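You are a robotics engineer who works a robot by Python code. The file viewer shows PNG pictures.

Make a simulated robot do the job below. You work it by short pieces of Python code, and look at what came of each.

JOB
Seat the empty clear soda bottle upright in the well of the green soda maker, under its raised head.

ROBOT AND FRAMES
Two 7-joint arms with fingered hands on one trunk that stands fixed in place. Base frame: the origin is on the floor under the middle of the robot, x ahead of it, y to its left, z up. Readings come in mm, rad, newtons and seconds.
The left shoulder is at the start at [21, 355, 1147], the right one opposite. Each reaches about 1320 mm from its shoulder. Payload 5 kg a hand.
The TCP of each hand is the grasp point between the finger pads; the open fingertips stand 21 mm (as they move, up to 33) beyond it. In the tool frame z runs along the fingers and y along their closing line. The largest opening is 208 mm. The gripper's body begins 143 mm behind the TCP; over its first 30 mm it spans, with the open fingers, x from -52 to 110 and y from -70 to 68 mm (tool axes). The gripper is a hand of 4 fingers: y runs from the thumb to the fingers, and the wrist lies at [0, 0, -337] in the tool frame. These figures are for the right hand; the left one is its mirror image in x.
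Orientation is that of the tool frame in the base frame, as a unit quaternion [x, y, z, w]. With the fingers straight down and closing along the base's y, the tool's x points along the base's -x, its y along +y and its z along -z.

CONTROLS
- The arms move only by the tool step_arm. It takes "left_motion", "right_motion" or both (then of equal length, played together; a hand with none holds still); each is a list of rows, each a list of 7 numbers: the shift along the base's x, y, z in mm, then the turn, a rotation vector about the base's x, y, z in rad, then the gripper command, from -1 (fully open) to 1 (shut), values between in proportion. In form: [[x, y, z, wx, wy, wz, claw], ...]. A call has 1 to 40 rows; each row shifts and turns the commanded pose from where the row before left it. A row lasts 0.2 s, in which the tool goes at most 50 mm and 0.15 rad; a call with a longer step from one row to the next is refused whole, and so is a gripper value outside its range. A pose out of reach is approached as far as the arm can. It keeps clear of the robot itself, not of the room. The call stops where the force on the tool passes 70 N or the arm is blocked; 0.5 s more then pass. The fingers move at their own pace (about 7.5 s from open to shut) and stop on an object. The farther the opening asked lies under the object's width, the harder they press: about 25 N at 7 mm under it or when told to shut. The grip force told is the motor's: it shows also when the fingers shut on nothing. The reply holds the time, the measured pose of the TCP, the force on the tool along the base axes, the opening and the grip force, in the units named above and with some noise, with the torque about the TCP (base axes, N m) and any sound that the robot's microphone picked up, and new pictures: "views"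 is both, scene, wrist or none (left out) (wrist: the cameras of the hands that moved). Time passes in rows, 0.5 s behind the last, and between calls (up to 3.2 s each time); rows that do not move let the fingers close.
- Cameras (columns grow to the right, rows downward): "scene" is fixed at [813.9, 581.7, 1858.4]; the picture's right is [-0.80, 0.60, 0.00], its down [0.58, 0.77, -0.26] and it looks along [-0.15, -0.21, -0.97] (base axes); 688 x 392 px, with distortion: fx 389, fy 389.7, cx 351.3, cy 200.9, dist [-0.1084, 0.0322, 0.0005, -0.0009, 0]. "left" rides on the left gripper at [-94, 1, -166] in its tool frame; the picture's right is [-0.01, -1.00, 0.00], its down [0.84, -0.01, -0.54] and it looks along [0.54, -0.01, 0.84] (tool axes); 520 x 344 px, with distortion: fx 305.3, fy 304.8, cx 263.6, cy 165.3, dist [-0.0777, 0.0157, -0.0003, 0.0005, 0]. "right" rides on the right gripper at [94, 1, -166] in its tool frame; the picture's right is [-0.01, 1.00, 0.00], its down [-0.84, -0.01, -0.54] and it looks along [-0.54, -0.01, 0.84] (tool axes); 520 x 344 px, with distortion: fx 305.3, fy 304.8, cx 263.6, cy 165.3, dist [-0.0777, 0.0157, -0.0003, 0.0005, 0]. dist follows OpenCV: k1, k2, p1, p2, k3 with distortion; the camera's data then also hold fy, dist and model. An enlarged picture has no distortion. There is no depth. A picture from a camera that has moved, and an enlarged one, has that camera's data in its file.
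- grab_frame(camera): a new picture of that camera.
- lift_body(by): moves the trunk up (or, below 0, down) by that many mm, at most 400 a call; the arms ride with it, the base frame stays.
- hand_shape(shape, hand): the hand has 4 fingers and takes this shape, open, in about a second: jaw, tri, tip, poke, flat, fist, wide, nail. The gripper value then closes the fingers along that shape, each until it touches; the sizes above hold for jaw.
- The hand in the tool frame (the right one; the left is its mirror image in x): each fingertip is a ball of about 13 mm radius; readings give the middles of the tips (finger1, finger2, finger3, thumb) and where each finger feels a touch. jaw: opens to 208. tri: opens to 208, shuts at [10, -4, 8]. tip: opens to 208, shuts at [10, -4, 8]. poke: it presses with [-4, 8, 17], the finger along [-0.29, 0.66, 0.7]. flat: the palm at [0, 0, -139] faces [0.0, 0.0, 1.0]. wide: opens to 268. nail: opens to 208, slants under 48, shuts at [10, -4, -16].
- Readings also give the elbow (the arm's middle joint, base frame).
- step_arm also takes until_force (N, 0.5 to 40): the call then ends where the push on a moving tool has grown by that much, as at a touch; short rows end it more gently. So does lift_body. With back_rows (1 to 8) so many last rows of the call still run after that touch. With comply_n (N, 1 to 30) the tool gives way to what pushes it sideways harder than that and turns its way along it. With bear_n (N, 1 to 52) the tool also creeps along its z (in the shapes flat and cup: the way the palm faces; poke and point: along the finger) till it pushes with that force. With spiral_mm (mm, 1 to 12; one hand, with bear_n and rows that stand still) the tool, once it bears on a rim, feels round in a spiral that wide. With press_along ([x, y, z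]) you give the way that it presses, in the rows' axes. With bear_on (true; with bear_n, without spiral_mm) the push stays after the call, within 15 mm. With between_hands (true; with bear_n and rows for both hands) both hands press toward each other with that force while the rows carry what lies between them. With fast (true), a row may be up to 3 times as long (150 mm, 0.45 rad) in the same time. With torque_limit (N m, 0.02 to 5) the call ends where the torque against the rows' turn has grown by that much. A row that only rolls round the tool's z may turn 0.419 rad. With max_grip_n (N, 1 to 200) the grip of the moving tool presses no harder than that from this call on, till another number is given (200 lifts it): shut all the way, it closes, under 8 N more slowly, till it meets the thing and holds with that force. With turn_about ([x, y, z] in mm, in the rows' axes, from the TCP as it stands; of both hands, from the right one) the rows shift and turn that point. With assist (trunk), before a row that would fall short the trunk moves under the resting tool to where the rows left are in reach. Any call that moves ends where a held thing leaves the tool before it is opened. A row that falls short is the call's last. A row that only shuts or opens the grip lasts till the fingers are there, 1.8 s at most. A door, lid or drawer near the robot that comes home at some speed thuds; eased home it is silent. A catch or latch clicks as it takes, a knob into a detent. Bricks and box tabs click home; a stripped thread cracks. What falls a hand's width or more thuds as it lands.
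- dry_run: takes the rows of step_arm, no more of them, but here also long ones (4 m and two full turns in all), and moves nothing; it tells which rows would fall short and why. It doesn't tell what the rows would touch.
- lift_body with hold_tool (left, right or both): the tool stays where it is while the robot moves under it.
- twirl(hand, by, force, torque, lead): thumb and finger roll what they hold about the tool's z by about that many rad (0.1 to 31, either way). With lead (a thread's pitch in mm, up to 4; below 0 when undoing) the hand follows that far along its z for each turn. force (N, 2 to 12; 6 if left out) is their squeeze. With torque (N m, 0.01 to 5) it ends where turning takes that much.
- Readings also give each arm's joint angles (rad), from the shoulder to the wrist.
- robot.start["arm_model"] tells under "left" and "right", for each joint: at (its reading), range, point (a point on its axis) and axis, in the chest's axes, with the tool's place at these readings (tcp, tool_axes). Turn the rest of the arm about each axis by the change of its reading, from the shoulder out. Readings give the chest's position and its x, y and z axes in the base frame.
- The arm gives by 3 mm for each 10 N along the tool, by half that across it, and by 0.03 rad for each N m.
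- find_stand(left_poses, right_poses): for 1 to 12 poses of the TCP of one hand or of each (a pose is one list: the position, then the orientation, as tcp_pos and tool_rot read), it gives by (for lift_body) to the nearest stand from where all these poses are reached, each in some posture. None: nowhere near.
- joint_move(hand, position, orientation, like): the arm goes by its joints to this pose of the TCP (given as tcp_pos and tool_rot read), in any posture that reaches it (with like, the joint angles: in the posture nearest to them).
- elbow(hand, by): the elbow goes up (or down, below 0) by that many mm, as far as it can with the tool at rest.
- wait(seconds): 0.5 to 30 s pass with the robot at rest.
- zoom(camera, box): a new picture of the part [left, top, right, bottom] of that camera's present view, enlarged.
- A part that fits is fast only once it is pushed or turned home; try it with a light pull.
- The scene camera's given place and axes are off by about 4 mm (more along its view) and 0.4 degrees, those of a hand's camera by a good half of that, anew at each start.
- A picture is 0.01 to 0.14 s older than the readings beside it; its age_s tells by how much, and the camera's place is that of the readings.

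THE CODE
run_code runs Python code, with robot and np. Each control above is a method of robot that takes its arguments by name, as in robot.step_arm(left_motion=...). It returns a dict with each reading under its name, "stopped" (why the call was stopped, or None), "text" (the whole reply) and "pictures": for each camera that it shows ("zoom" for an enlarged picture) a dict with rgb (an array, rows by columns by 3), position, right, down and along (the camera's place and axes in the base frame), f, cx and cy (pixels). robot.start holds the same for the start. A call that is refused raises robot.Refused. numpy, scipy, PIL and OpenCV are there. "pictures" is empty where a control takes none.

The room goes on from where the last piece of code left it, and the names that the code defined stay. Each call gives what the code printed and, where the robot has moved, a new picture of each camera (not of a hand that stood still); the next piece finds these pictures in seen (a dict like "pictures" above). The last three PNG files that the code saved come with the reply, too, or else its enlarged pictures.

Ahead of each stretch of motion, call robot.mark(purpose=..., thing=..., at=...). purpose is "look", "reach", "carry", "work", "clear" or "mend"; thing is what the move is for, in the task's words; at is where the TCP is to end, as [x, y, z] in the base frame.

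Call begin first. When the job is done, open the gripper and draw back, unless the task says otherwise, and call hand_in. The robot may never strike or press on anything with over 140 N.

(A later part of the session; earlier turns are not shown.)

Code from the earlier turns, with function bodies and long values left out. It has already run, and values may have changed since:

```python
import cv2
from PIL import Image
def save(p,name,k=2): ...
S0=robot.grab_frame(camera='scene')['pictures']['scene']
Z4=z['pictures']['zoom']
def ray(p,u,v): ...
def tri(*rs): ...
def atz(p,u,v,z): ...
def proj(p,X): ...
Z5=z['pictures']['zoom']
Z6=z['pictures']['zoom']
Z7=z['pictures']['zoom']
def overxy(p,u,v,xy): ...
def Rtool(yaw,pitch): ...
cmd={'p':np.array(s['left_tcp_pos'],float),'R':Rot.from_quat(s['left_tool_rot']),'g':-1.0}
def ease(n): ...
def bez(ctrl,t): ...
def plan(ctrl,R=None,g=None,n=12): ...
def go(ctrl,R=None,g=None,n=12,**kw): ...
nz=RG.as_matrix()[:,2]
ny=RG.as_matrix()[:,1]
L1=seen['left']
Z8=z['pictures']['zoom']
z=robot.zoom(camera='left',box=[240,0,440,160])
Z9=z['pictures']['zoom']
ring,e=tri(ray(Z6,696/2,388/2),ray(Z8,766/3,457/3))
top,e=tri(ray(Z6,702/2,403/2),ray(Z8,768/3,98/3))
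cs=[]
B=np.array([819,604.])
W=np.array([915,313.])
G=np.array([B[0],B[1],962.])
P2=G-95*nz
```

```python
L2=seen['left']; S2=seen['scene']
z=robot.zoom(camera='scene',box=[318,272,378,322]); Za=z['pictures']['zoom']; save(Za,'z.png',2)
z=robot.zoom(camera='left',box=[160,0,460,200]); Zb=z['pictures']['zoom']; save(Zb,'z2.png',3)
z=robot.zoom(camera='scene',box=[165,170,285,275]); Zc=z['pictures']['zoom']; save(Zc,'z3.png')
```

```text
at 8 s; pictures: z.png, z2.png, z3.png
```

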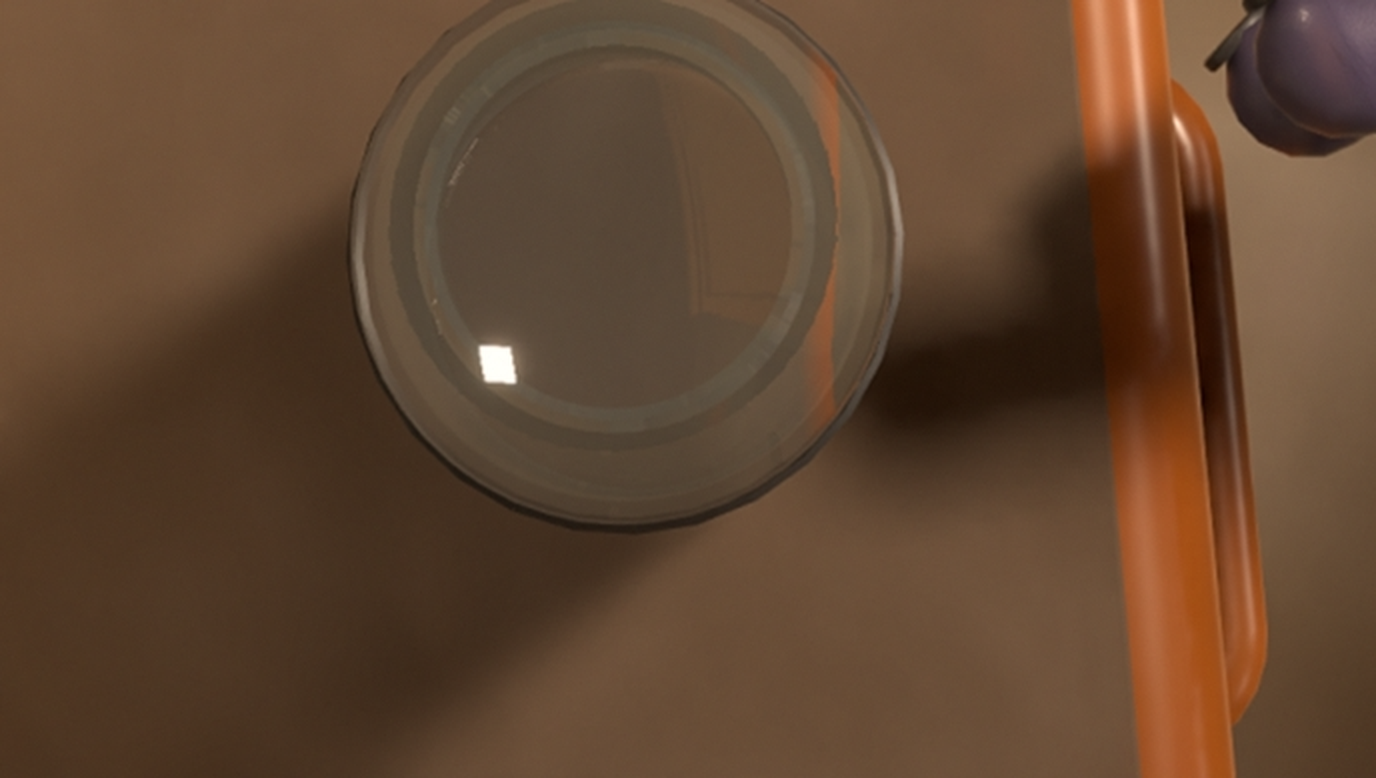

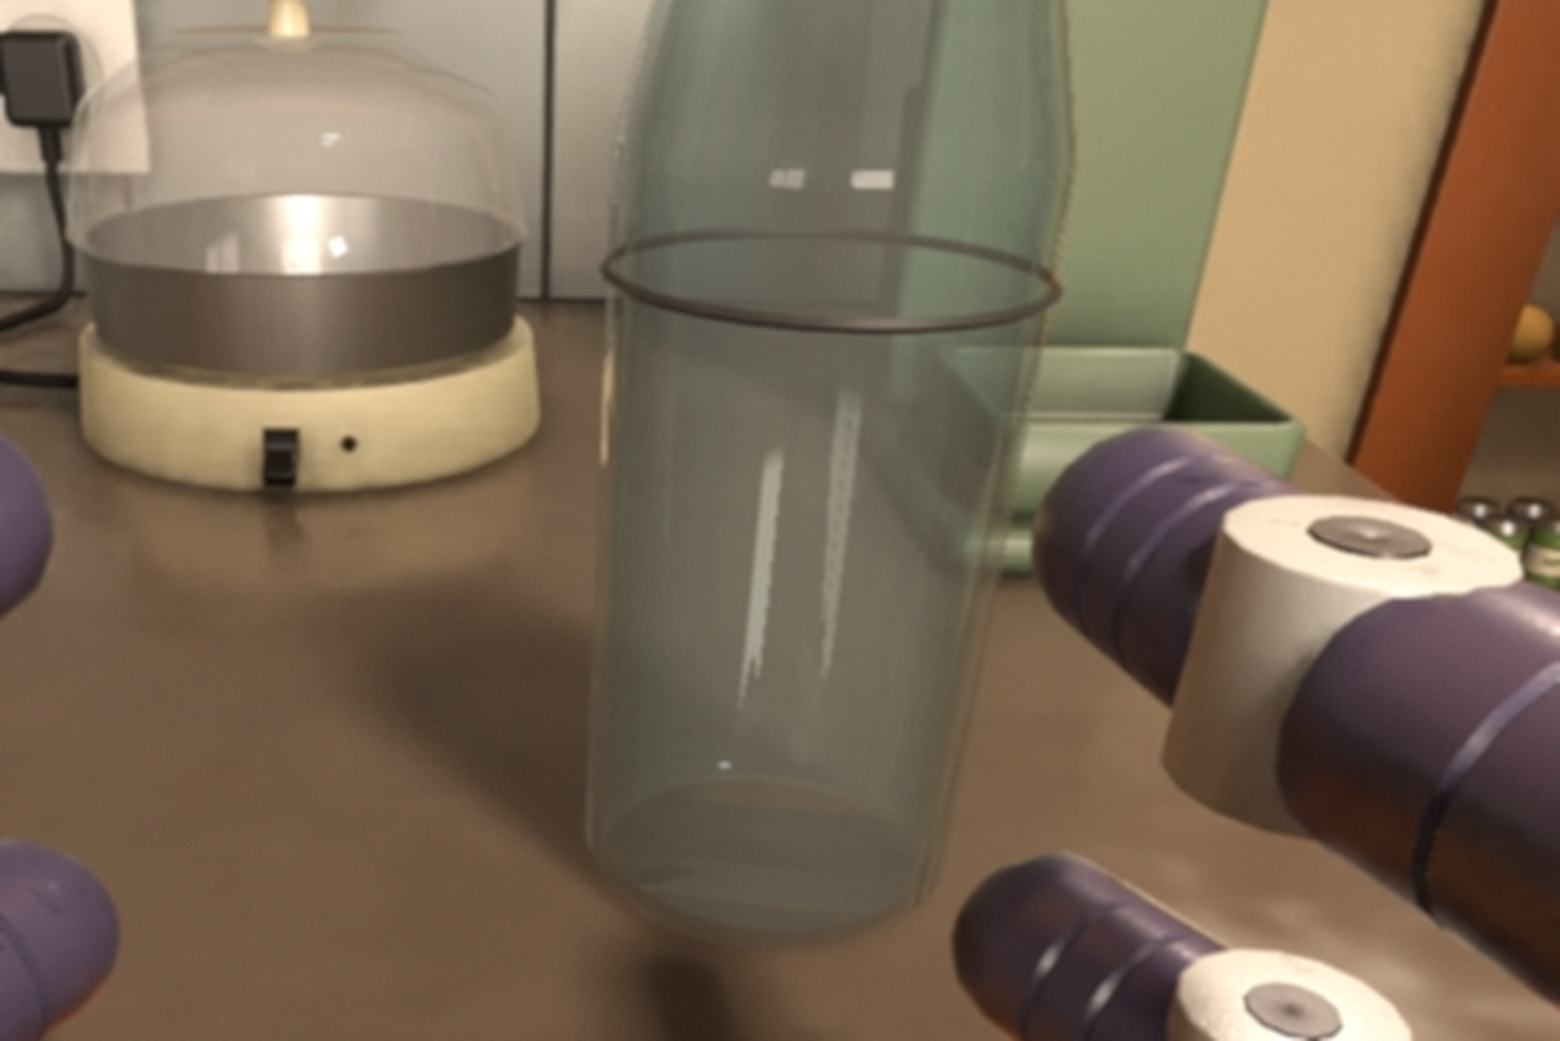

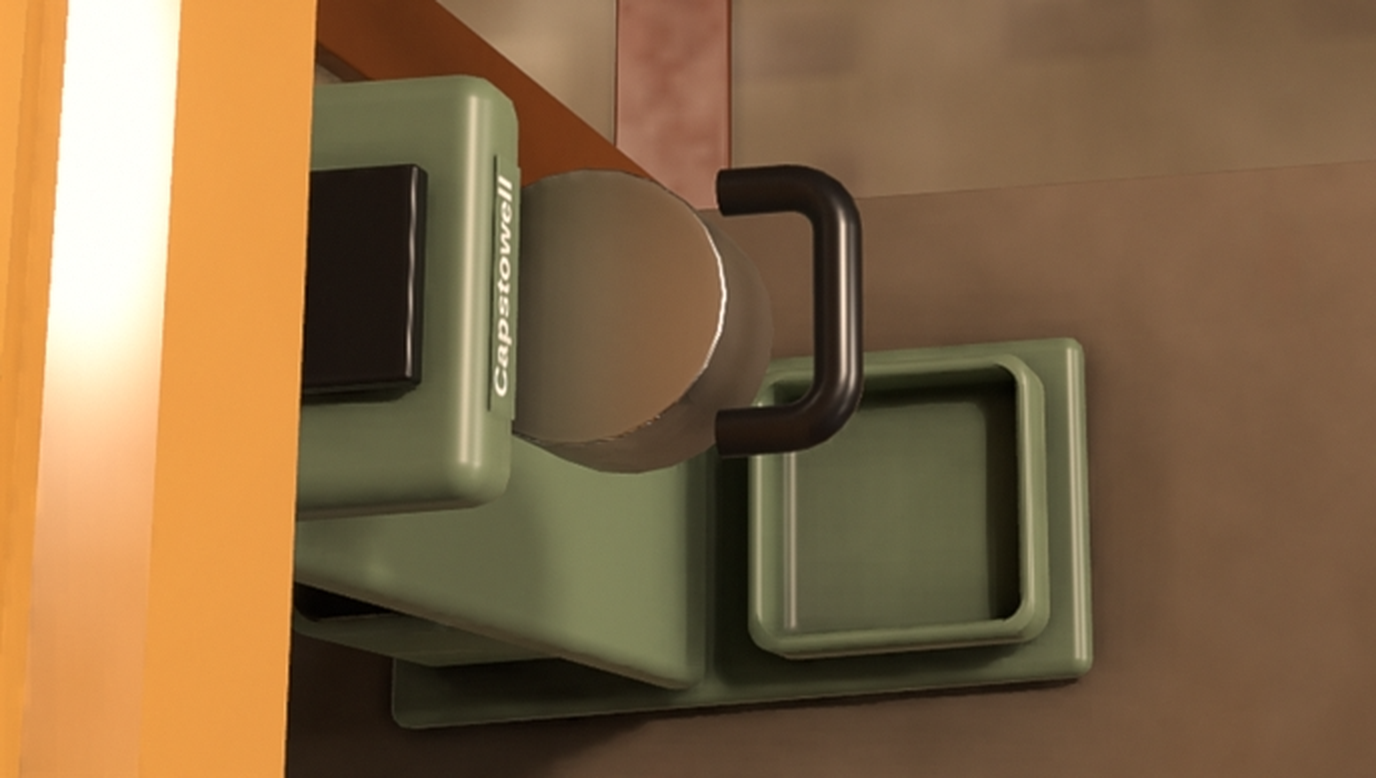

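```python
ring,e=tri(ray(Za,627/2,243/2),ray(Zb,832/3,277/3)); print('ring',ring,e)
print(atz(Za,627/2,243/2,997))
print('bottom front',overxy(Zb,770/3,945/3,ring[:2]-35*nz[:2]))
robot.wait(seconds=0.5)
z=robot.zoom(camera='scene',box=[318,272,378,322]); Zd=z['pictures']['zoom']; save(Zd,'z.png',2)
print(np.abs(Zd['rgb'].astype(float)-Za['rgb']).mean())
```

```text
ring [806.3 545.5 999.8] [0.9, 0.9]
[805.7 544.7 997. ]
bottom front [780.  567.6 878.1]
0.836789571750264
at 9 s; pictures: scene, z.png
```

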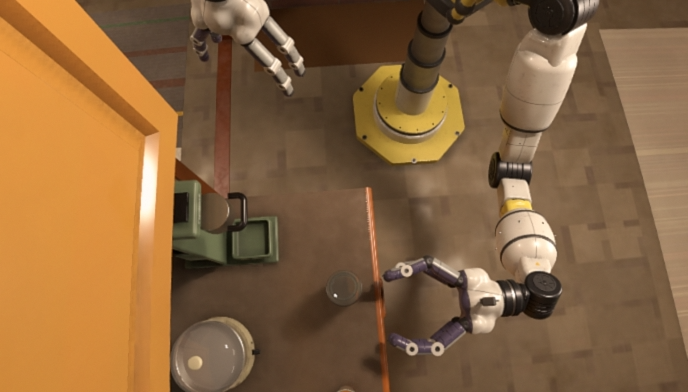

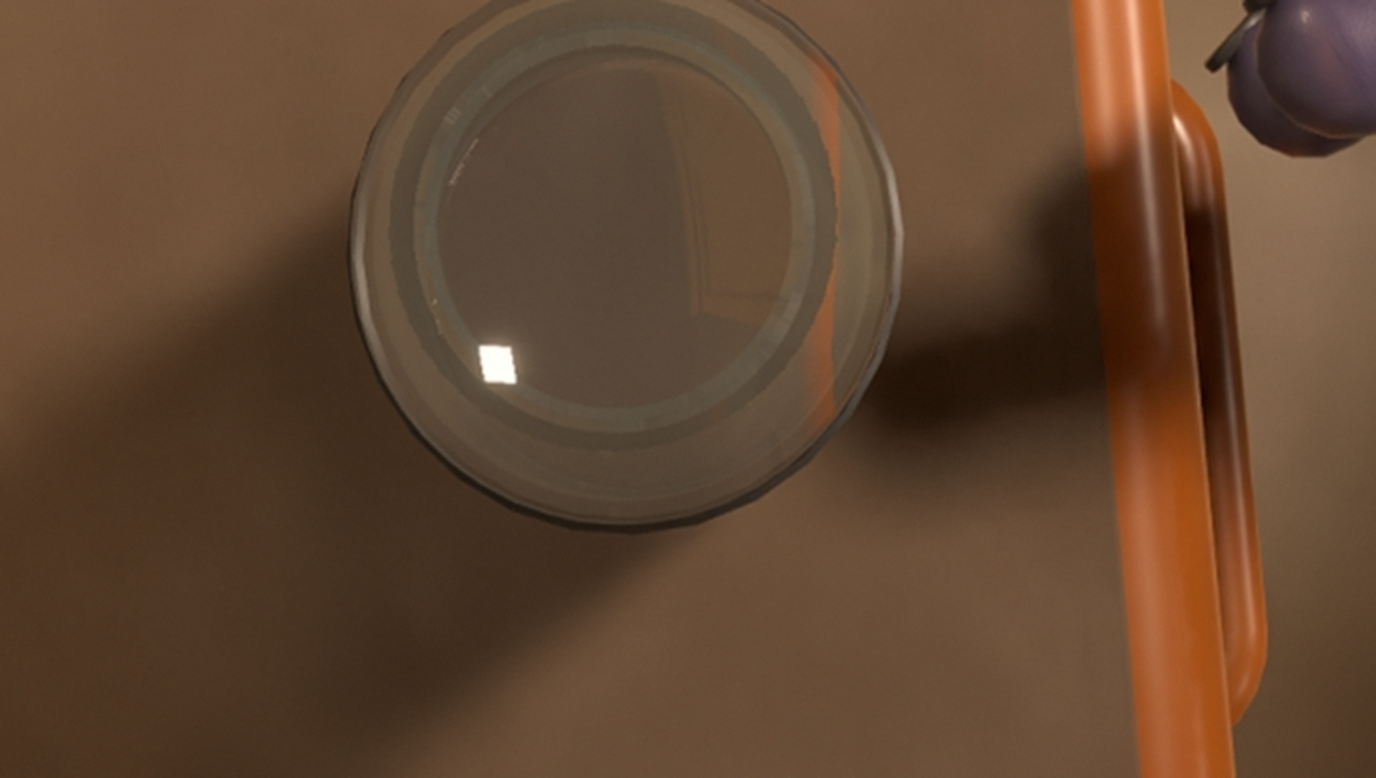

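```python
B=np.array([806.2,545.3])
G=np.array([B[0],B[1],960.])-5*nz
robot.mark(purpose='reach',thing='empty clear soda bottle',at=[float(x) for x in G])
r=go([G-95*nz,G-70*nz,G],n=9)
z=robot.zoom(camera='scene',box=[300,245,420,330]); Ze=z['pictures']['zoom']; save(Ze,'z.png',2)
```

```text
stopped None
t: 10.8
left_tcp_pos: [801.2, 548.1, 960.4]
left_tool_rot: [0.201, 0.679, -0.203, 0.676]
left_ft_force: [-0.5, -0.2, -0.2]
left_ft_torque: [-0.02, 0.0, 0.0]
left_gripper_width: 115.9
left_finger_force: 0.1
left_shape: jaw
left_fingertips: [[-28.7, 71.5, 7.9], [29.3, 70.6, 8.1], [28.5, -70.7, 7.6], [-29.1, -71.2, 8.7]]
left_joint angles: [0.312, 0.272, 0.579, 1.843, -1.768, 1.265, -2.421]
left_elbow: [196.8, 512.0, 693.6]
right_tcp_pos: [675.0, 0.8, 1070.1]
left joints allow a turn about the tool's z of: [0.524, -5.76]
trunk travel left (down, up): [-525.0, 96.0]
chest position: [-0.7, -0.8, 1147.4]
chest axes: [[1.0, 0.0, -0.0027], [0.0, 1.0, -0.0001], [0.0027, 0.0001, 1.0]]
at 11 s; pictures: scene, left, z.png
```

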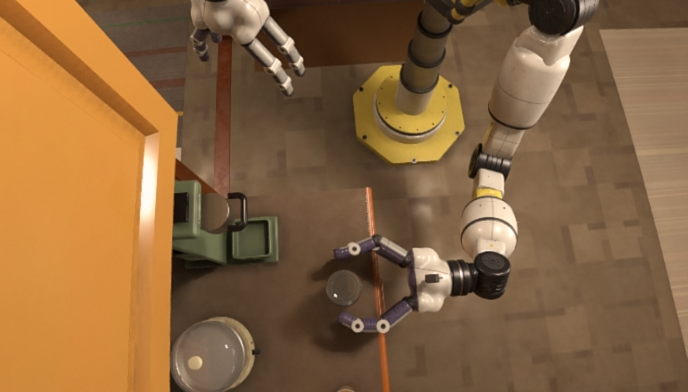

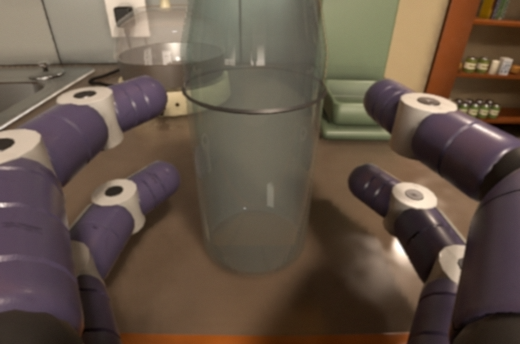

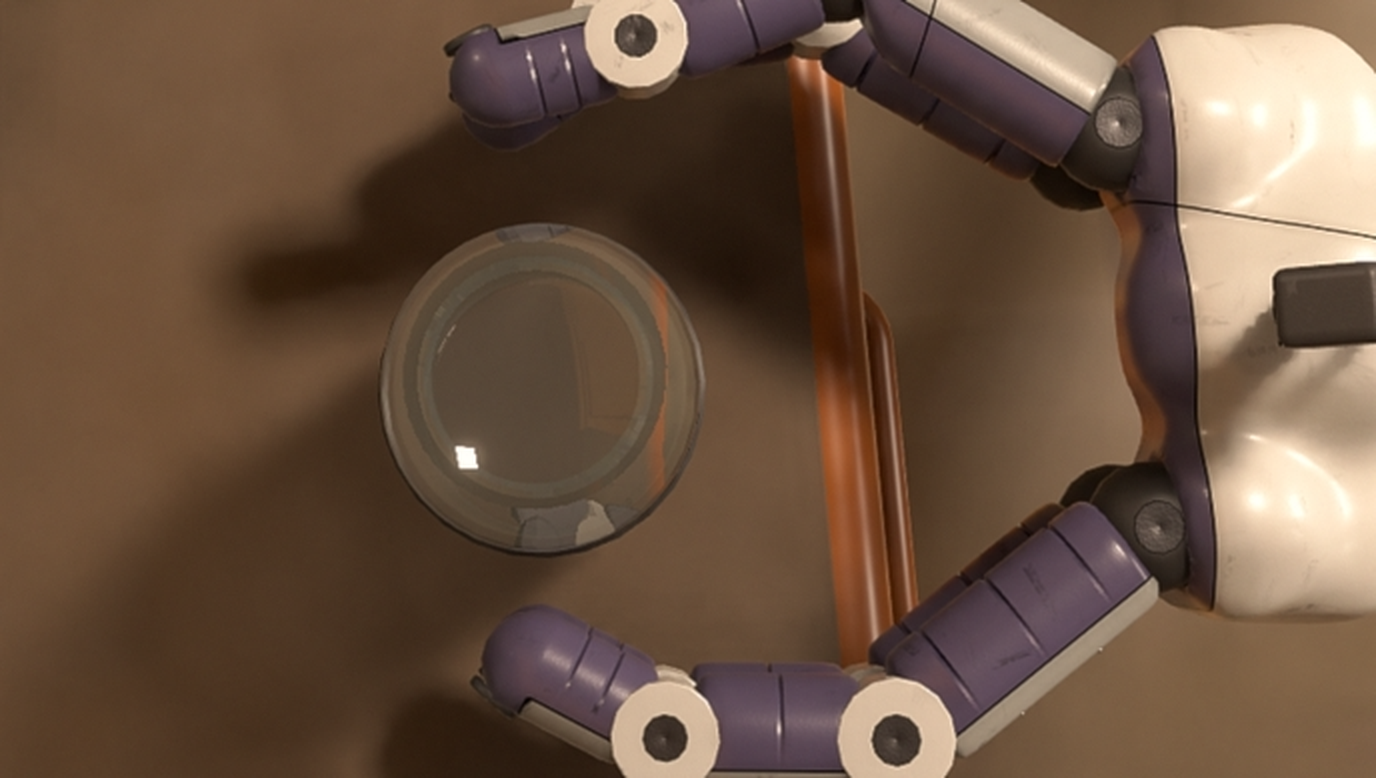

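```python
print('tips mid by scene',atz(Ze,518/2,366/2,989),'real',np.array(r['left_tcp_pos'])+8*nz,'bottle by scene',atz(Ze,543/2,388/2,997))
G=cmd['p']+5.5*ny
robot.mark(purpose='reach',thing='empty clear soda bottle',at=[float(x) for x in G])
rows,end=plan([G],g=1.0,n=2)
rows+= [[0,0,0,0,0,0,1.0]]*7
r=robot.step_arm(left_motion=rows,max_grip_n=18); cmd['p'],cmd['R'],cmd['g']=end
print(r['text'])
z=robot.zoom(camera='scene',box=[300,240,420,335]); Ze=z['pictures']['zoom']; save(Ze,'z.png',2)
```

```text
tips mid by scene [807.5 536.9 989. ] real [807.90936454 543.74288772 960.4       ] bottle by scene [805.9 545.1 997. ]
t: 13.0
left_tcp_pos: [803.2, 551.6, 960.3]
left_tool_rot: [0.201, 0.679, -0.201, 0.677]
left_ft_force: [0.5, -0.2, 0.4]
left_mean force: [0.14, 0.2, 0.0]
left_ft_torque: [0.04, 0.02, 0.01]
left_gripper_width: 67.0
left_finger_force: 18.1
left_shape: jaw
left_fingertips: [[-29.1, 47.7, 7.5], [27.7, 48.5, 7.6], [28.6, -44.4, 9.0], [-29.1, -44.7, 8.2]]
left_touch: [[-30.5, 38.0, 6.2], [28.7, 37.7, 6.0], [27.6, -34.7, 4.4], [-29.7, -36.1, 4.0]]
left_joint angles: [0.316, 0.278, 0.581, 1.834, -1.766, 1.265, -2.424]
left_elbow: [199.0, 517.3, 695.6]
right_tcp_pos: [675.0, 0.7, 1070.0]
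right_tool_rot: [-0.24, 0.971, 0.001, 0.001]
right_ft_force: [0.1, -0.3, 0.7]
right_mean force: [0.03, -0.04, -0.02]
right_ft_torque: [0.02, 0.05, -0.02]
right_gripper_width: 208.1
right_finger_force: 0.1
right_shape: jaw
right_fingertips: [[28.9, 115.7, 8.1], [-29.5, 116.0, 8.8], [-29.4, -116.0, 9.2], [28.5, -117.1, 7.7]]
right_joint angles: [1.88, 0.215, -1.471, 1.435, -1.292, 1.768, 2.347]
right_elbow: [500.0, -428.2, 1302.4]
left joints allow a turn about the tool's z of: [0.524, -5.76]
trunk travel left (down, up): [-525.0, 96.0]
chest position: [-0.6, -0.9, 1147.4]
chest axes: [[1.0, -0.0001, -0.0028], [0.0001, 1.0, 0.0], [0.0028, 0.0, 1.0]]
at 13 s; pictures: scene, left, z.png
```

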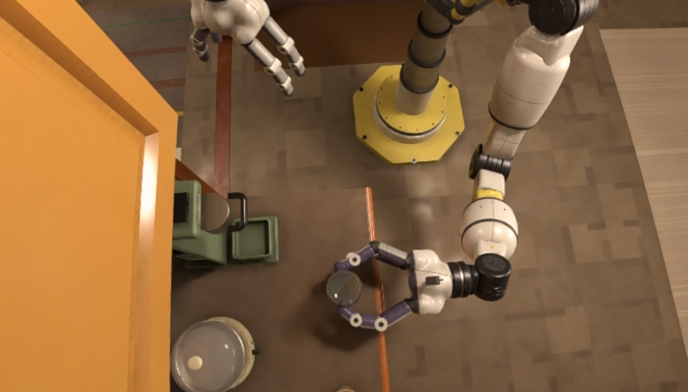

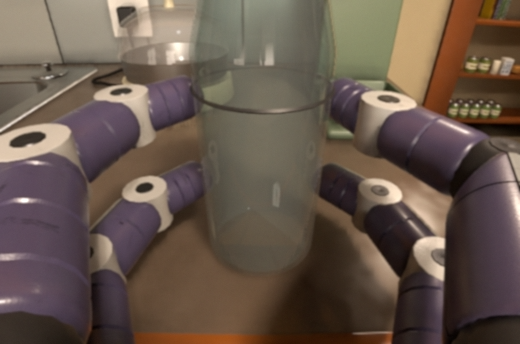

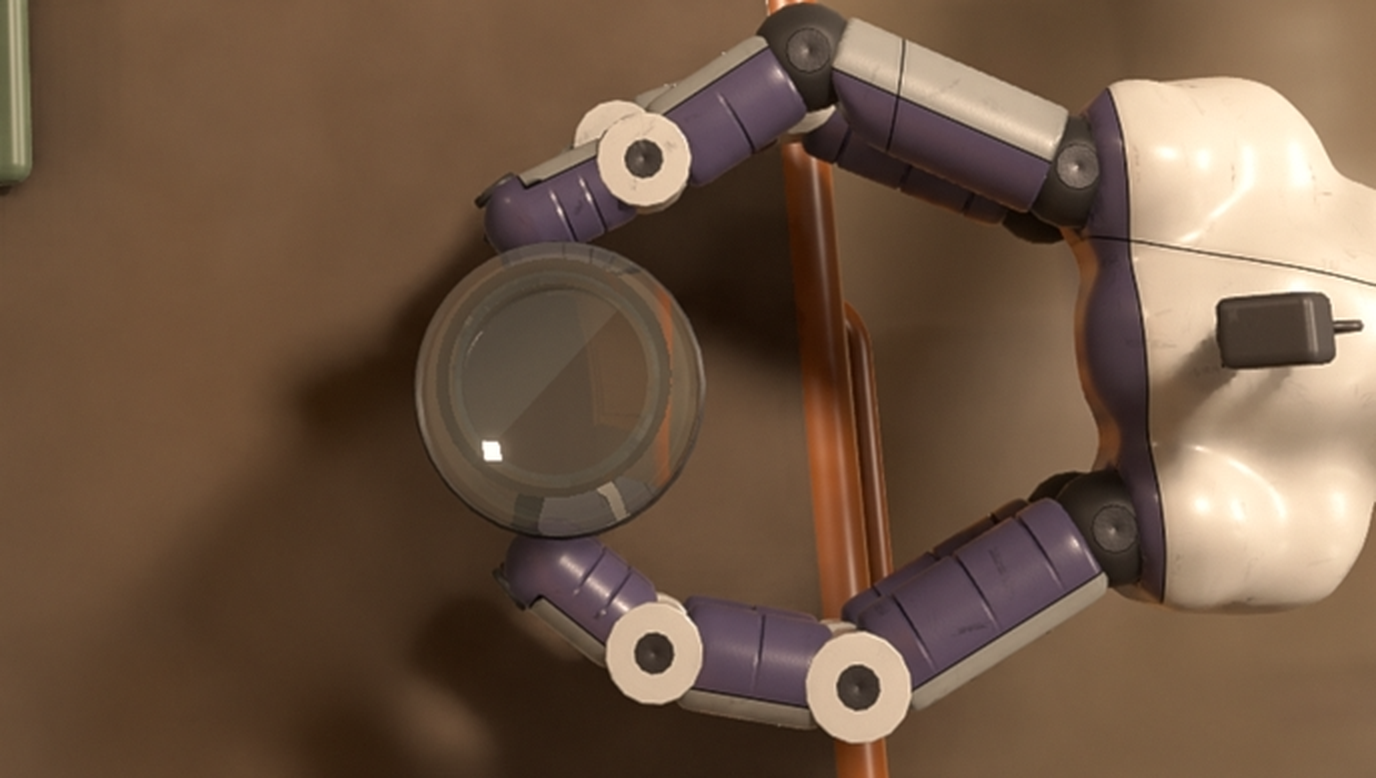

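```python
G=cmd['p'].copy()
Gm=np.array(r['left_tcp_pos'])
T=np.array([912.0,318.5,1028.])
P3=T-115*nz
robot.mark(purpose='carry',thing='empty clear soda bottle',at=[float(x) for x in P3])
r=go([G+[0,0,68],G+[0,0,75],P3-40*nz,P3],n=14)
L3=robot.grab_frame(camera='left')['pictures']['left']; save(L3,'l.png',3)
z=robot.zoom(camera='scene',box=[200,100,520,300]); Zf=z['pictures']['zoom']; save(Zf,'z.png',2)
```

```text
stopped None
t: 16.2
left_tcp_pos: [815.3, 380.1, 1027.8]
left_tool_rot: [0.203, 0.677, -0.2, 0.679]
left_ft_force: [-0.3, -0.3, -0.7]
left_ft_torque: [0.0, 0.03, 0.06]
left_gripper_width: 66.9
left_finger_force: 18.3
left_shape: jaw
left_fingertips: [[-29.1, 47.7, 7.5], [28.9, 47.6, 8.0], [28.5, -43.8, 8.1], [-29.1, -44.7, 8.2]]
left_touch: [[-30.2, 37.9, 6.3], [29.4, 38.2, 5.6], [29.5, -34.7, 4.8], [-30.2, -36.6, 4.5]]
left_joint angles: [0.358, 0.147, 0.36, 2.068, -2.058, 1.196, -2.168]
left_elbow: [227.3, 442.7, 689.6]
right_tcp_pos: [675.0, 0.7, 1070.1]
left joints allow a turn about the tool's z of: [2.443, -2.269]
trunk travel left (down, up): [-525.0, 96.0]
chest position: [-0.6, -0.9, 1147.2]
chest axes: [[1.0, 0.0, -0.0028], [0.0, 1.0, 0.0], [0.0028, 0.0, 1.0]]
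at 16 s; pictures: scene, left, l.png, z.png
```

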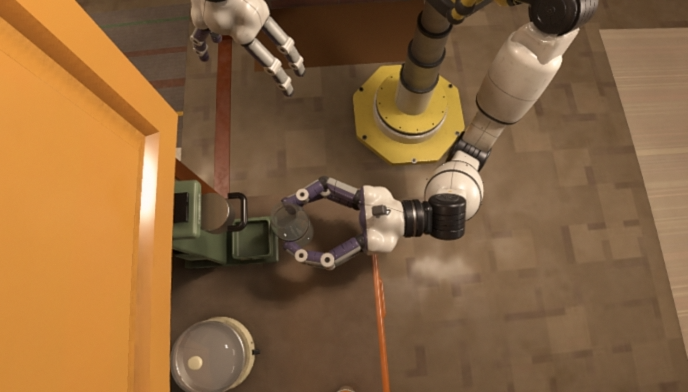

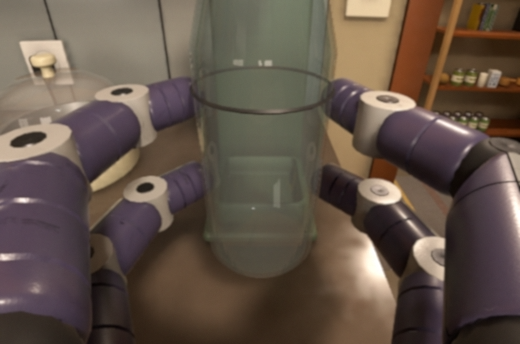

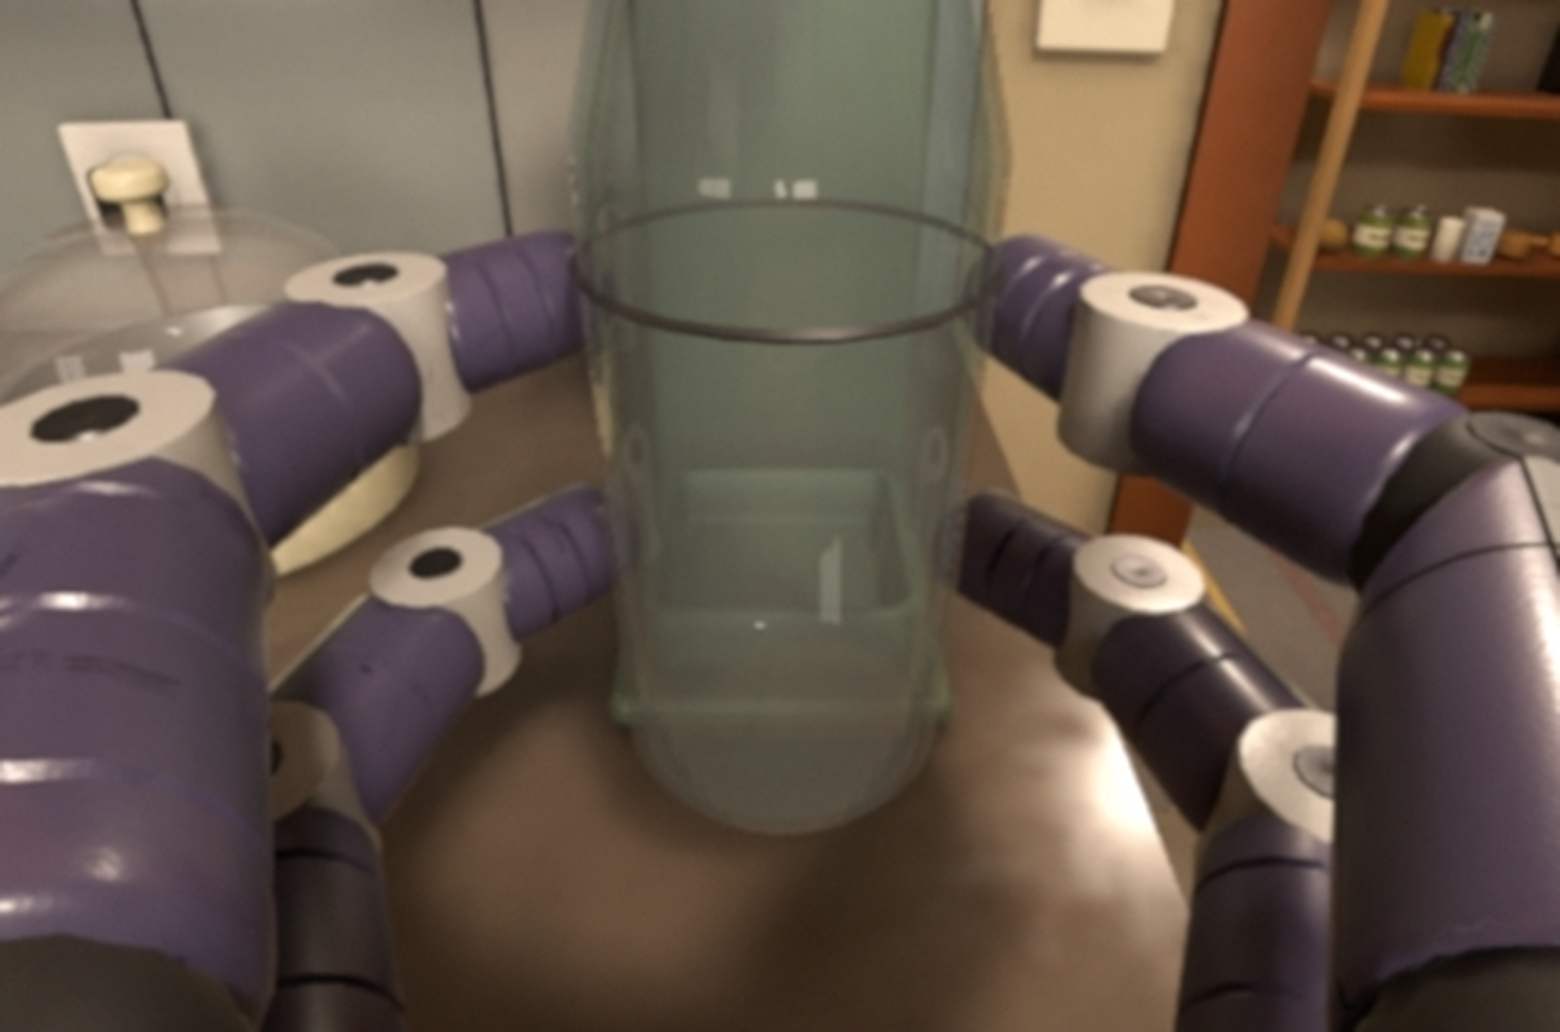

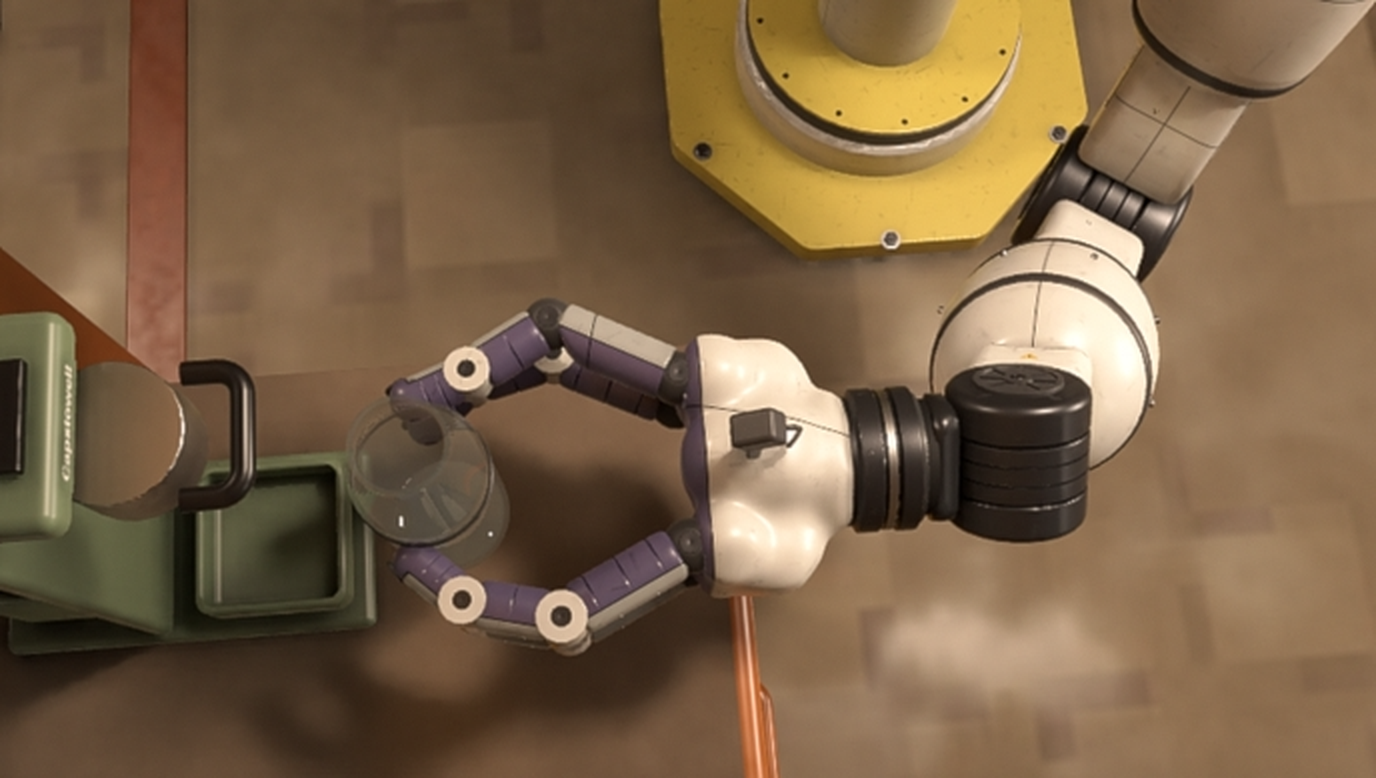

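```python
tcp=np.array(r['left_tcp_pos']); wr=tcp-337*nz; el=np.array(r['left_elbow']); sh=np.array([19.4,354.4,1147.])
u=(el-wr)/np.linalg.norm(el-wr)
c,e=tri(ray(Zf,1043/2,372/2),(wr,u)); print(c,e,'along',(c-wr)@u,'radius',np.linalg.norm(atz(Zf,930/2,372/2,c[2])-atz(Zf,1157/2,372/2,c[2]))/2)
l1=np.linalg.norm(el-sh); l2=np.linalg.norm(el-wr)
wf=np.array([912,318.5,974])-337*nz
a=wf-sh; D=np.linalg.norm(a); a/=D; k=(l1**2-l2**2+D*D)/(2*D); cc=sh+k*a; rr=np.sqrt(l1**2-k*k)
v=el-cc; v-=a*(v@a); ef=cc+rr*v/np.linalg.norm(v); print('elbow final',ef)
e0=atz(S0,371,188,878); e1=atz(S0,390,391,878)
edge=np.array([e0+(e1-e0)*t for t in np.linspace(0,1,100)])
uf=(ef-wf)/l2
for d in range(0,400,40):
    p=wf+uf*d; E=edge.copy(); E[:,2]=min(878,p[2]); print(d,p.round(),np.linalg.norm(E-p,axis=1).min().round())
def overlay(Z,c,zb,name,k=3):
    im=np.array(Image.fromarray(Z['rgb']).resize((Z['rgb'].shape[1]*k,Z['rgb'].shape[0]*k),Image.LANCZOS))
    th=np.linspace(0,2*np.pi,36)
    for h,rad in ((0,36.5),(119,38.5),(202,26.5)):
        pts=proj(Z,np.stack([c[0]+rad*np.cos(th),c[1]+rad*np.sin(th),np.full(36,zb+h)],1))
        for q in pts: cv2.circle(im,(int((q[0]+.5)*k),int((q[1]+.5)*k)),2,(255,0,0),-1)
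    Image.fromarray(im).save(name)
z=robot.zoom(camera='scene',box=[225,190,335,270]); Zg=z['pictures']['zoom']
overlay(Zg,tcp[:2]+[2.8,-6.5],946,'o.png',2)
R3=robot.grab_frame(camera='right')['pictures']['right']; save(R3,'r.png',2)
```

```text
[454.4 529.7 939.1] [2.8, 2.8] along 123.0359096620522 radius 73.59009783931533
elbow final [249.14519186 446.31966305 700.90361763]
0 [629. 502. 974.] 103.0
40 [597. 497. 951.] 96.0
80 [565. 493. 928.] 101.0
120 [533. 488. 904.] 115.0
160 [500. 483. 881.] 137.0
200 [468. 478. 858.] 162.0
240 [436. 474. 835.] 186.0
280 [404. 469. 812.] 212.0
320 [371. 464. 789.] 240.0
360 [339. 459. 765.] 269.0
at 16 s; pictures: o.png, r.png
```

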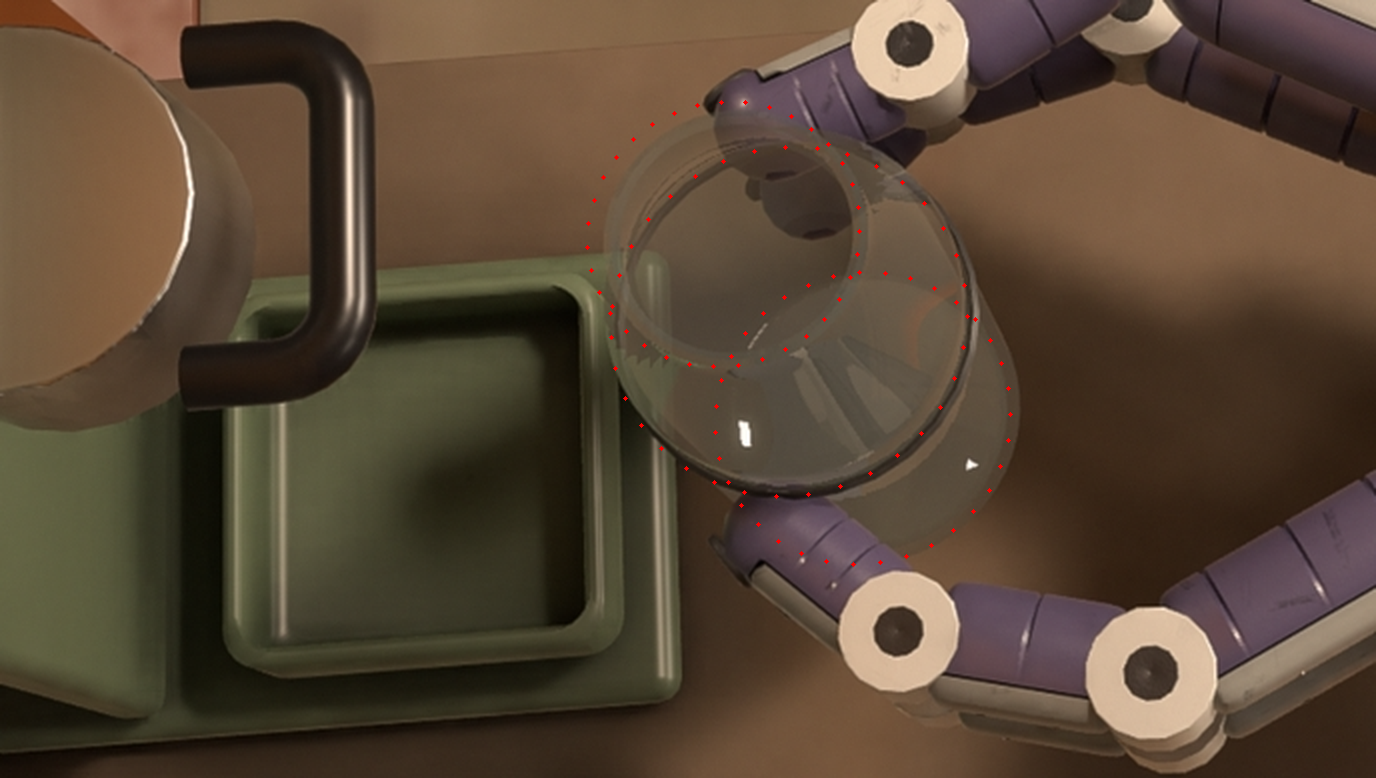

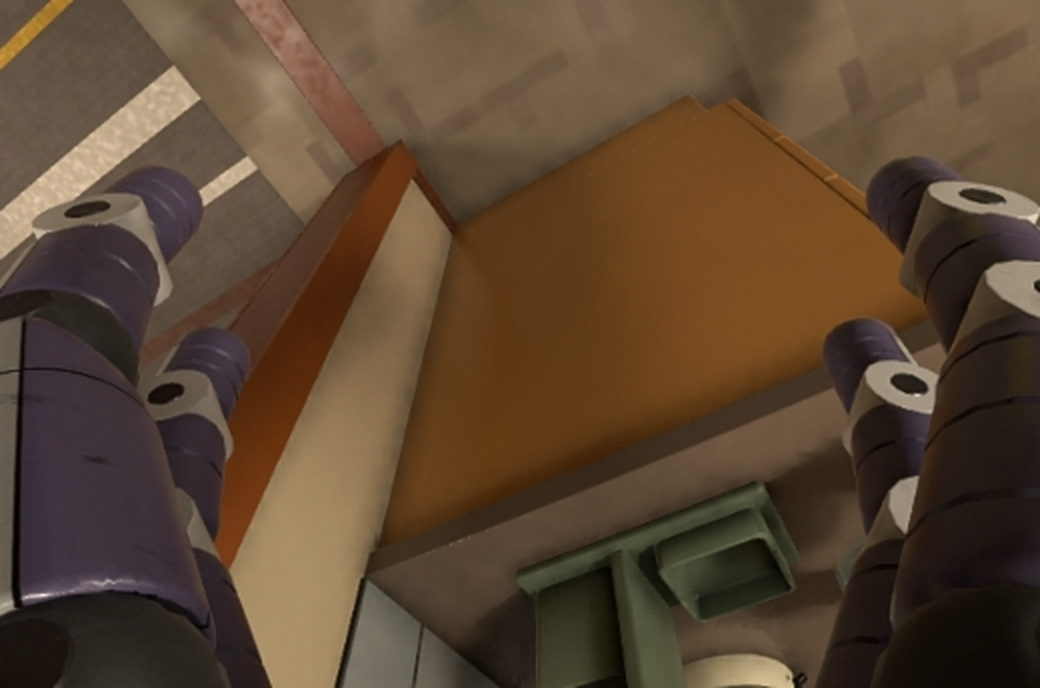

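```python
T=np.array([912.8,318.3,1026.])
robot.mark(purpose='carry',thing='empty clear soda bottle',at=[float(x) for x in T])
r=go([T],n=9)
tcp=np.array(r['left_tcp_pos'])
z=robot.zoom(camera='scene',box=[195,190,305,275]); Zg=z['pictures']['zoom']
overlay(Zg,np.array([914.5,311.5]),944,'o.png',2)
z=robot.zoom(camera='right',box=[290,230,440,344]); Zh=z['pictures']['zoom']; save(Zh,'z.png',2)
z=robot.zoom(camera='left',box=[140,160,380,330]); Zi=z['pictures']['zoom']; save(Zi,'z2.png',2)
```

```text
stopped None
t: 18.5
left_tcp_pos: [909.3, 318.5, 1025.0]
left_tool_rot: [0.202, 0.678, -0.2, 0.678]
left_ft_force: [-0.5, 0.2, -1.0]
left_ft_torque: [0.01, -0.02, 0.01]
left_gripper_width: 66.9
left_finger_force: 17.9
left_shape: jaw
left_fingertips: [[-29.1, 47.7, 7.5], [28.9, 47.6, 8.0], [28.5, -43.8, 8.1], [-29.1, -44.7, 8.2]]
left_touch: [[-29.8, 37.7, 6.2], [29.0, 38.4, 6.3], [28.9, -34.7, 5.4], [-30.7, -36.7, 3.1]]
left_joint angles: [0.483, 0.077, 0.236, 1.885, -2.18, 1.101, -2.211]
left_elbow: [290.8, 405.0, 715.6]
right_tcp_pos: [675.0, 0.8, 1070.0]
left joints allow a turn about the tool's z of: [2.443, -1.571]
trunk travel left (down, up): [-525.0, 96.0]
chest position: [-0.6, -0.8, 1147.1]
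chest axes: [[1.0, 0.0, -0.0028], [0.0, 1.0, -0.0001], [0.0028, 0.0001, 1.0]]
at 18 s; pictures: scene, left, o.png, z.png, z2.png
```

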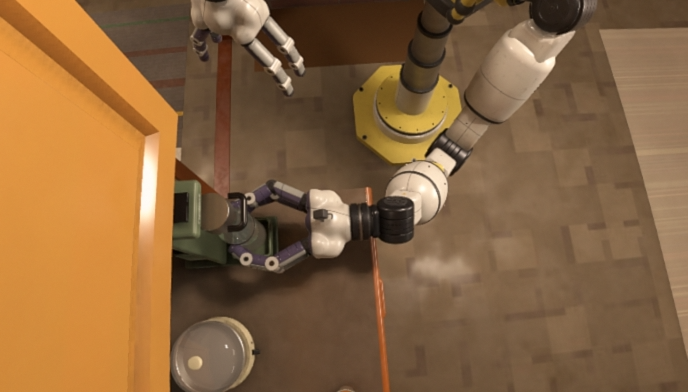

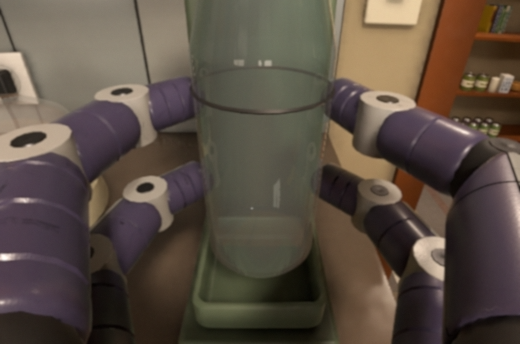

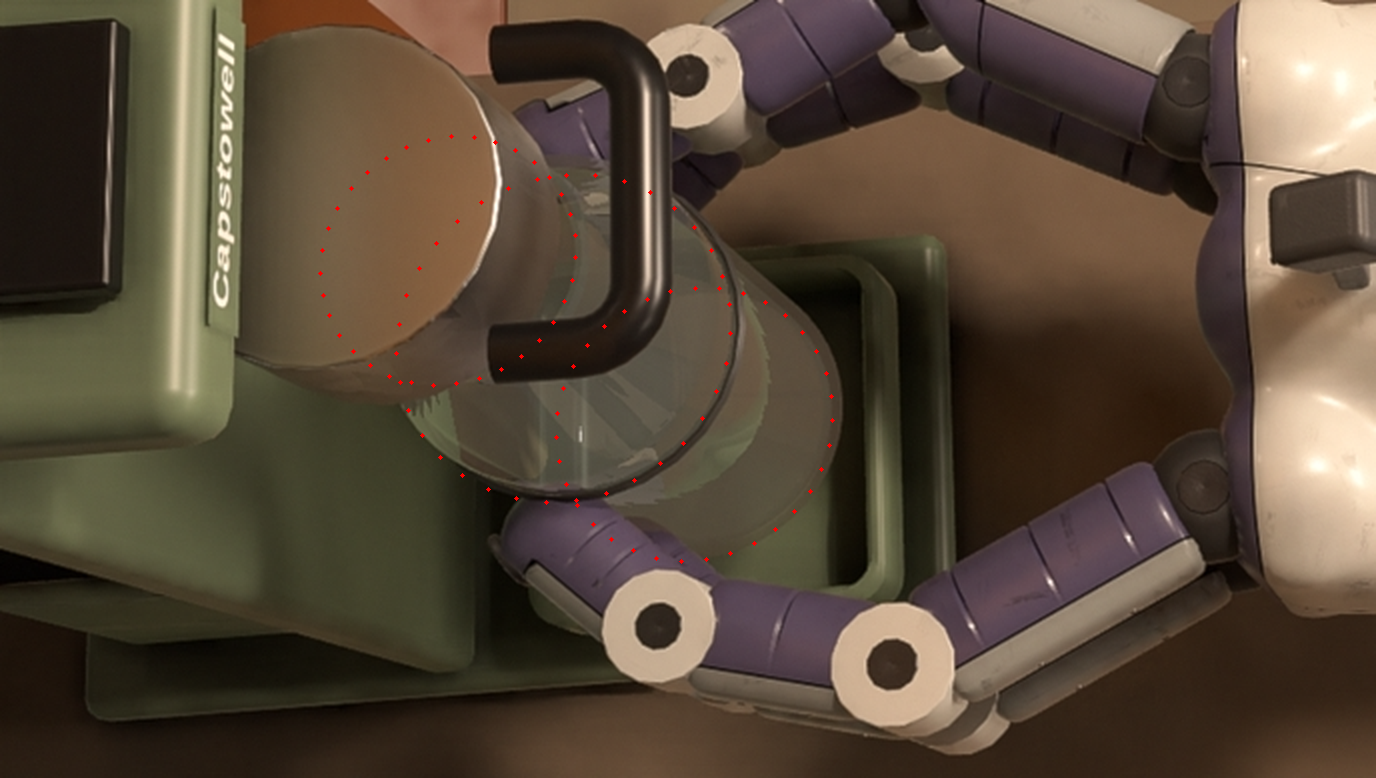

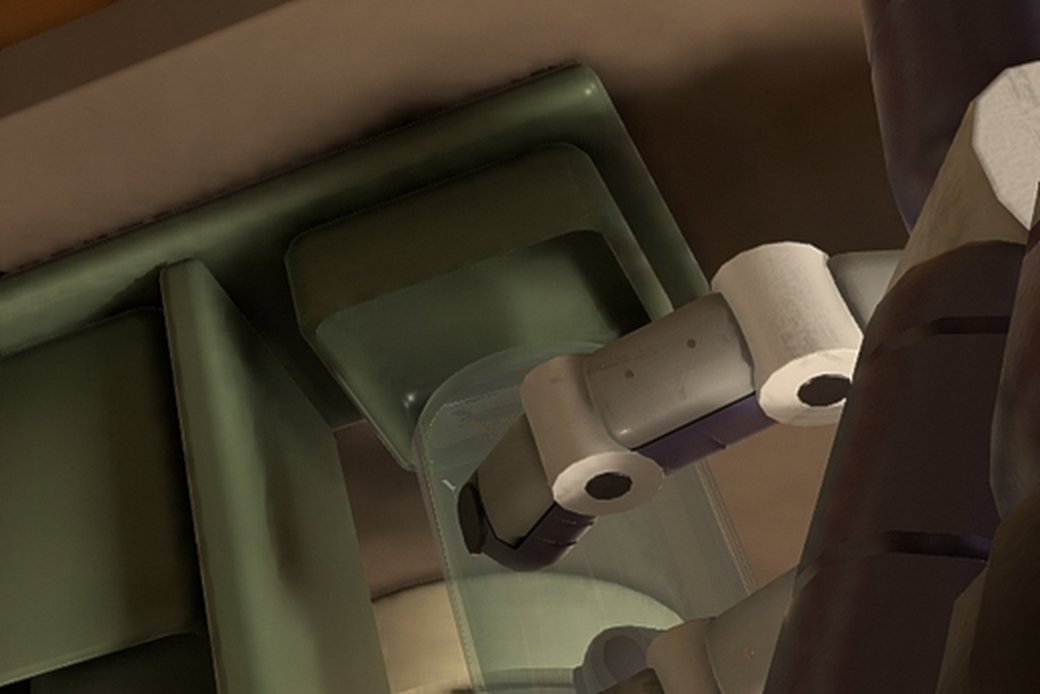

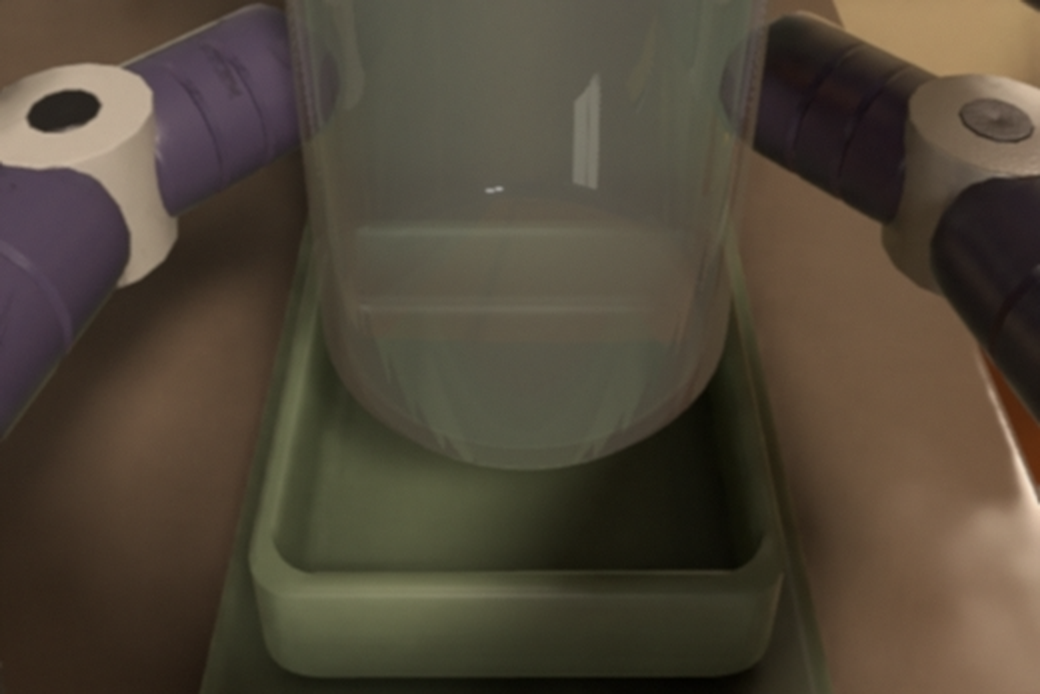

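```python
robot.mark(purpose='carry',thing='empty clear soda bottle',at=[913.,318.5,974.])
c=(1.0*nz+1.0*ny)/2
rows=[[float(c[0]),float(c[1]),-5,0,0,0,1]]*2+[[0,0,-5,0,0,0,1]]*7+[[0,0,-2,0,0,0,1]]*8
r=robot.step_arm(left_motion=rows,until_force=4)
print(r['stopped']); print('\n'.join(l for l in r['text'].split('\n') if not l.startswith('right_')))
z=robot.zoom(camera='scene',box=[195,190,305,275]); Zg=z['pictures']['zoom']
overlay(Zg,np.array([914.5,311.5]),892,'o.png',2)
z=robot.zoom(camera='right',box=[290,230,440,344]); Zh=z['pictures']['zoom']; save(Zh,'z.png',2)
```

```text
stopped in row 12 (left hand): the force on the tool changed by as much as was asked; the commanded pose now lies on the row's line, as far along as the tool got
t: 21.4
left_tcp_pos: [913.0, 317.1, 978.5]
left_tool_rot: [0.201, 0.678, -0.201, 0.678]
left_ft_force: [0.3, 0.6, 1.8]
left_ft_torque: [-0.03, 0.0, 0.01]
left_gripper_width: 66.9
left_finger_force: 17.9
left_shape: jaw
left_fingertips: [[-29.1, 47.7, 7.5], [28.9, 47.6, 8.0], [28.5, -43.8, 8.1], [-30.4, -45.3, 8.3]]
left_touch: [[-30.0, 38.2, 6.4], [28.9, 38.2, 5.7], [28.1, -34.6, 4.0], [-30.2, -36.3, 4.0]]
left_joint angles: [0.431, 0.065, 0.243, 1.854, -2.14, 1.054, -2.293]
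left_elbow: [264.9, 397.0, 696.3]
left joints allow a turn about the tool's z of: [2.269, -1.745]
trunk travel left (down, up): [-525.0, 96.0]
chest position: [-0.6, -0.9, 1147.0]
chest axes: [[1.0, 0.0, -0.0028], [0.0, 1.0, 0.0], [0.0028, 0.0, 1.0]]
stopped in row 12 (left hand): the force on the tool changed by as much as was asked; the commanded pose now lies on the row's line, as far along as the tool got
at 21 s; pictures: scene, left, o.png, z.png
```

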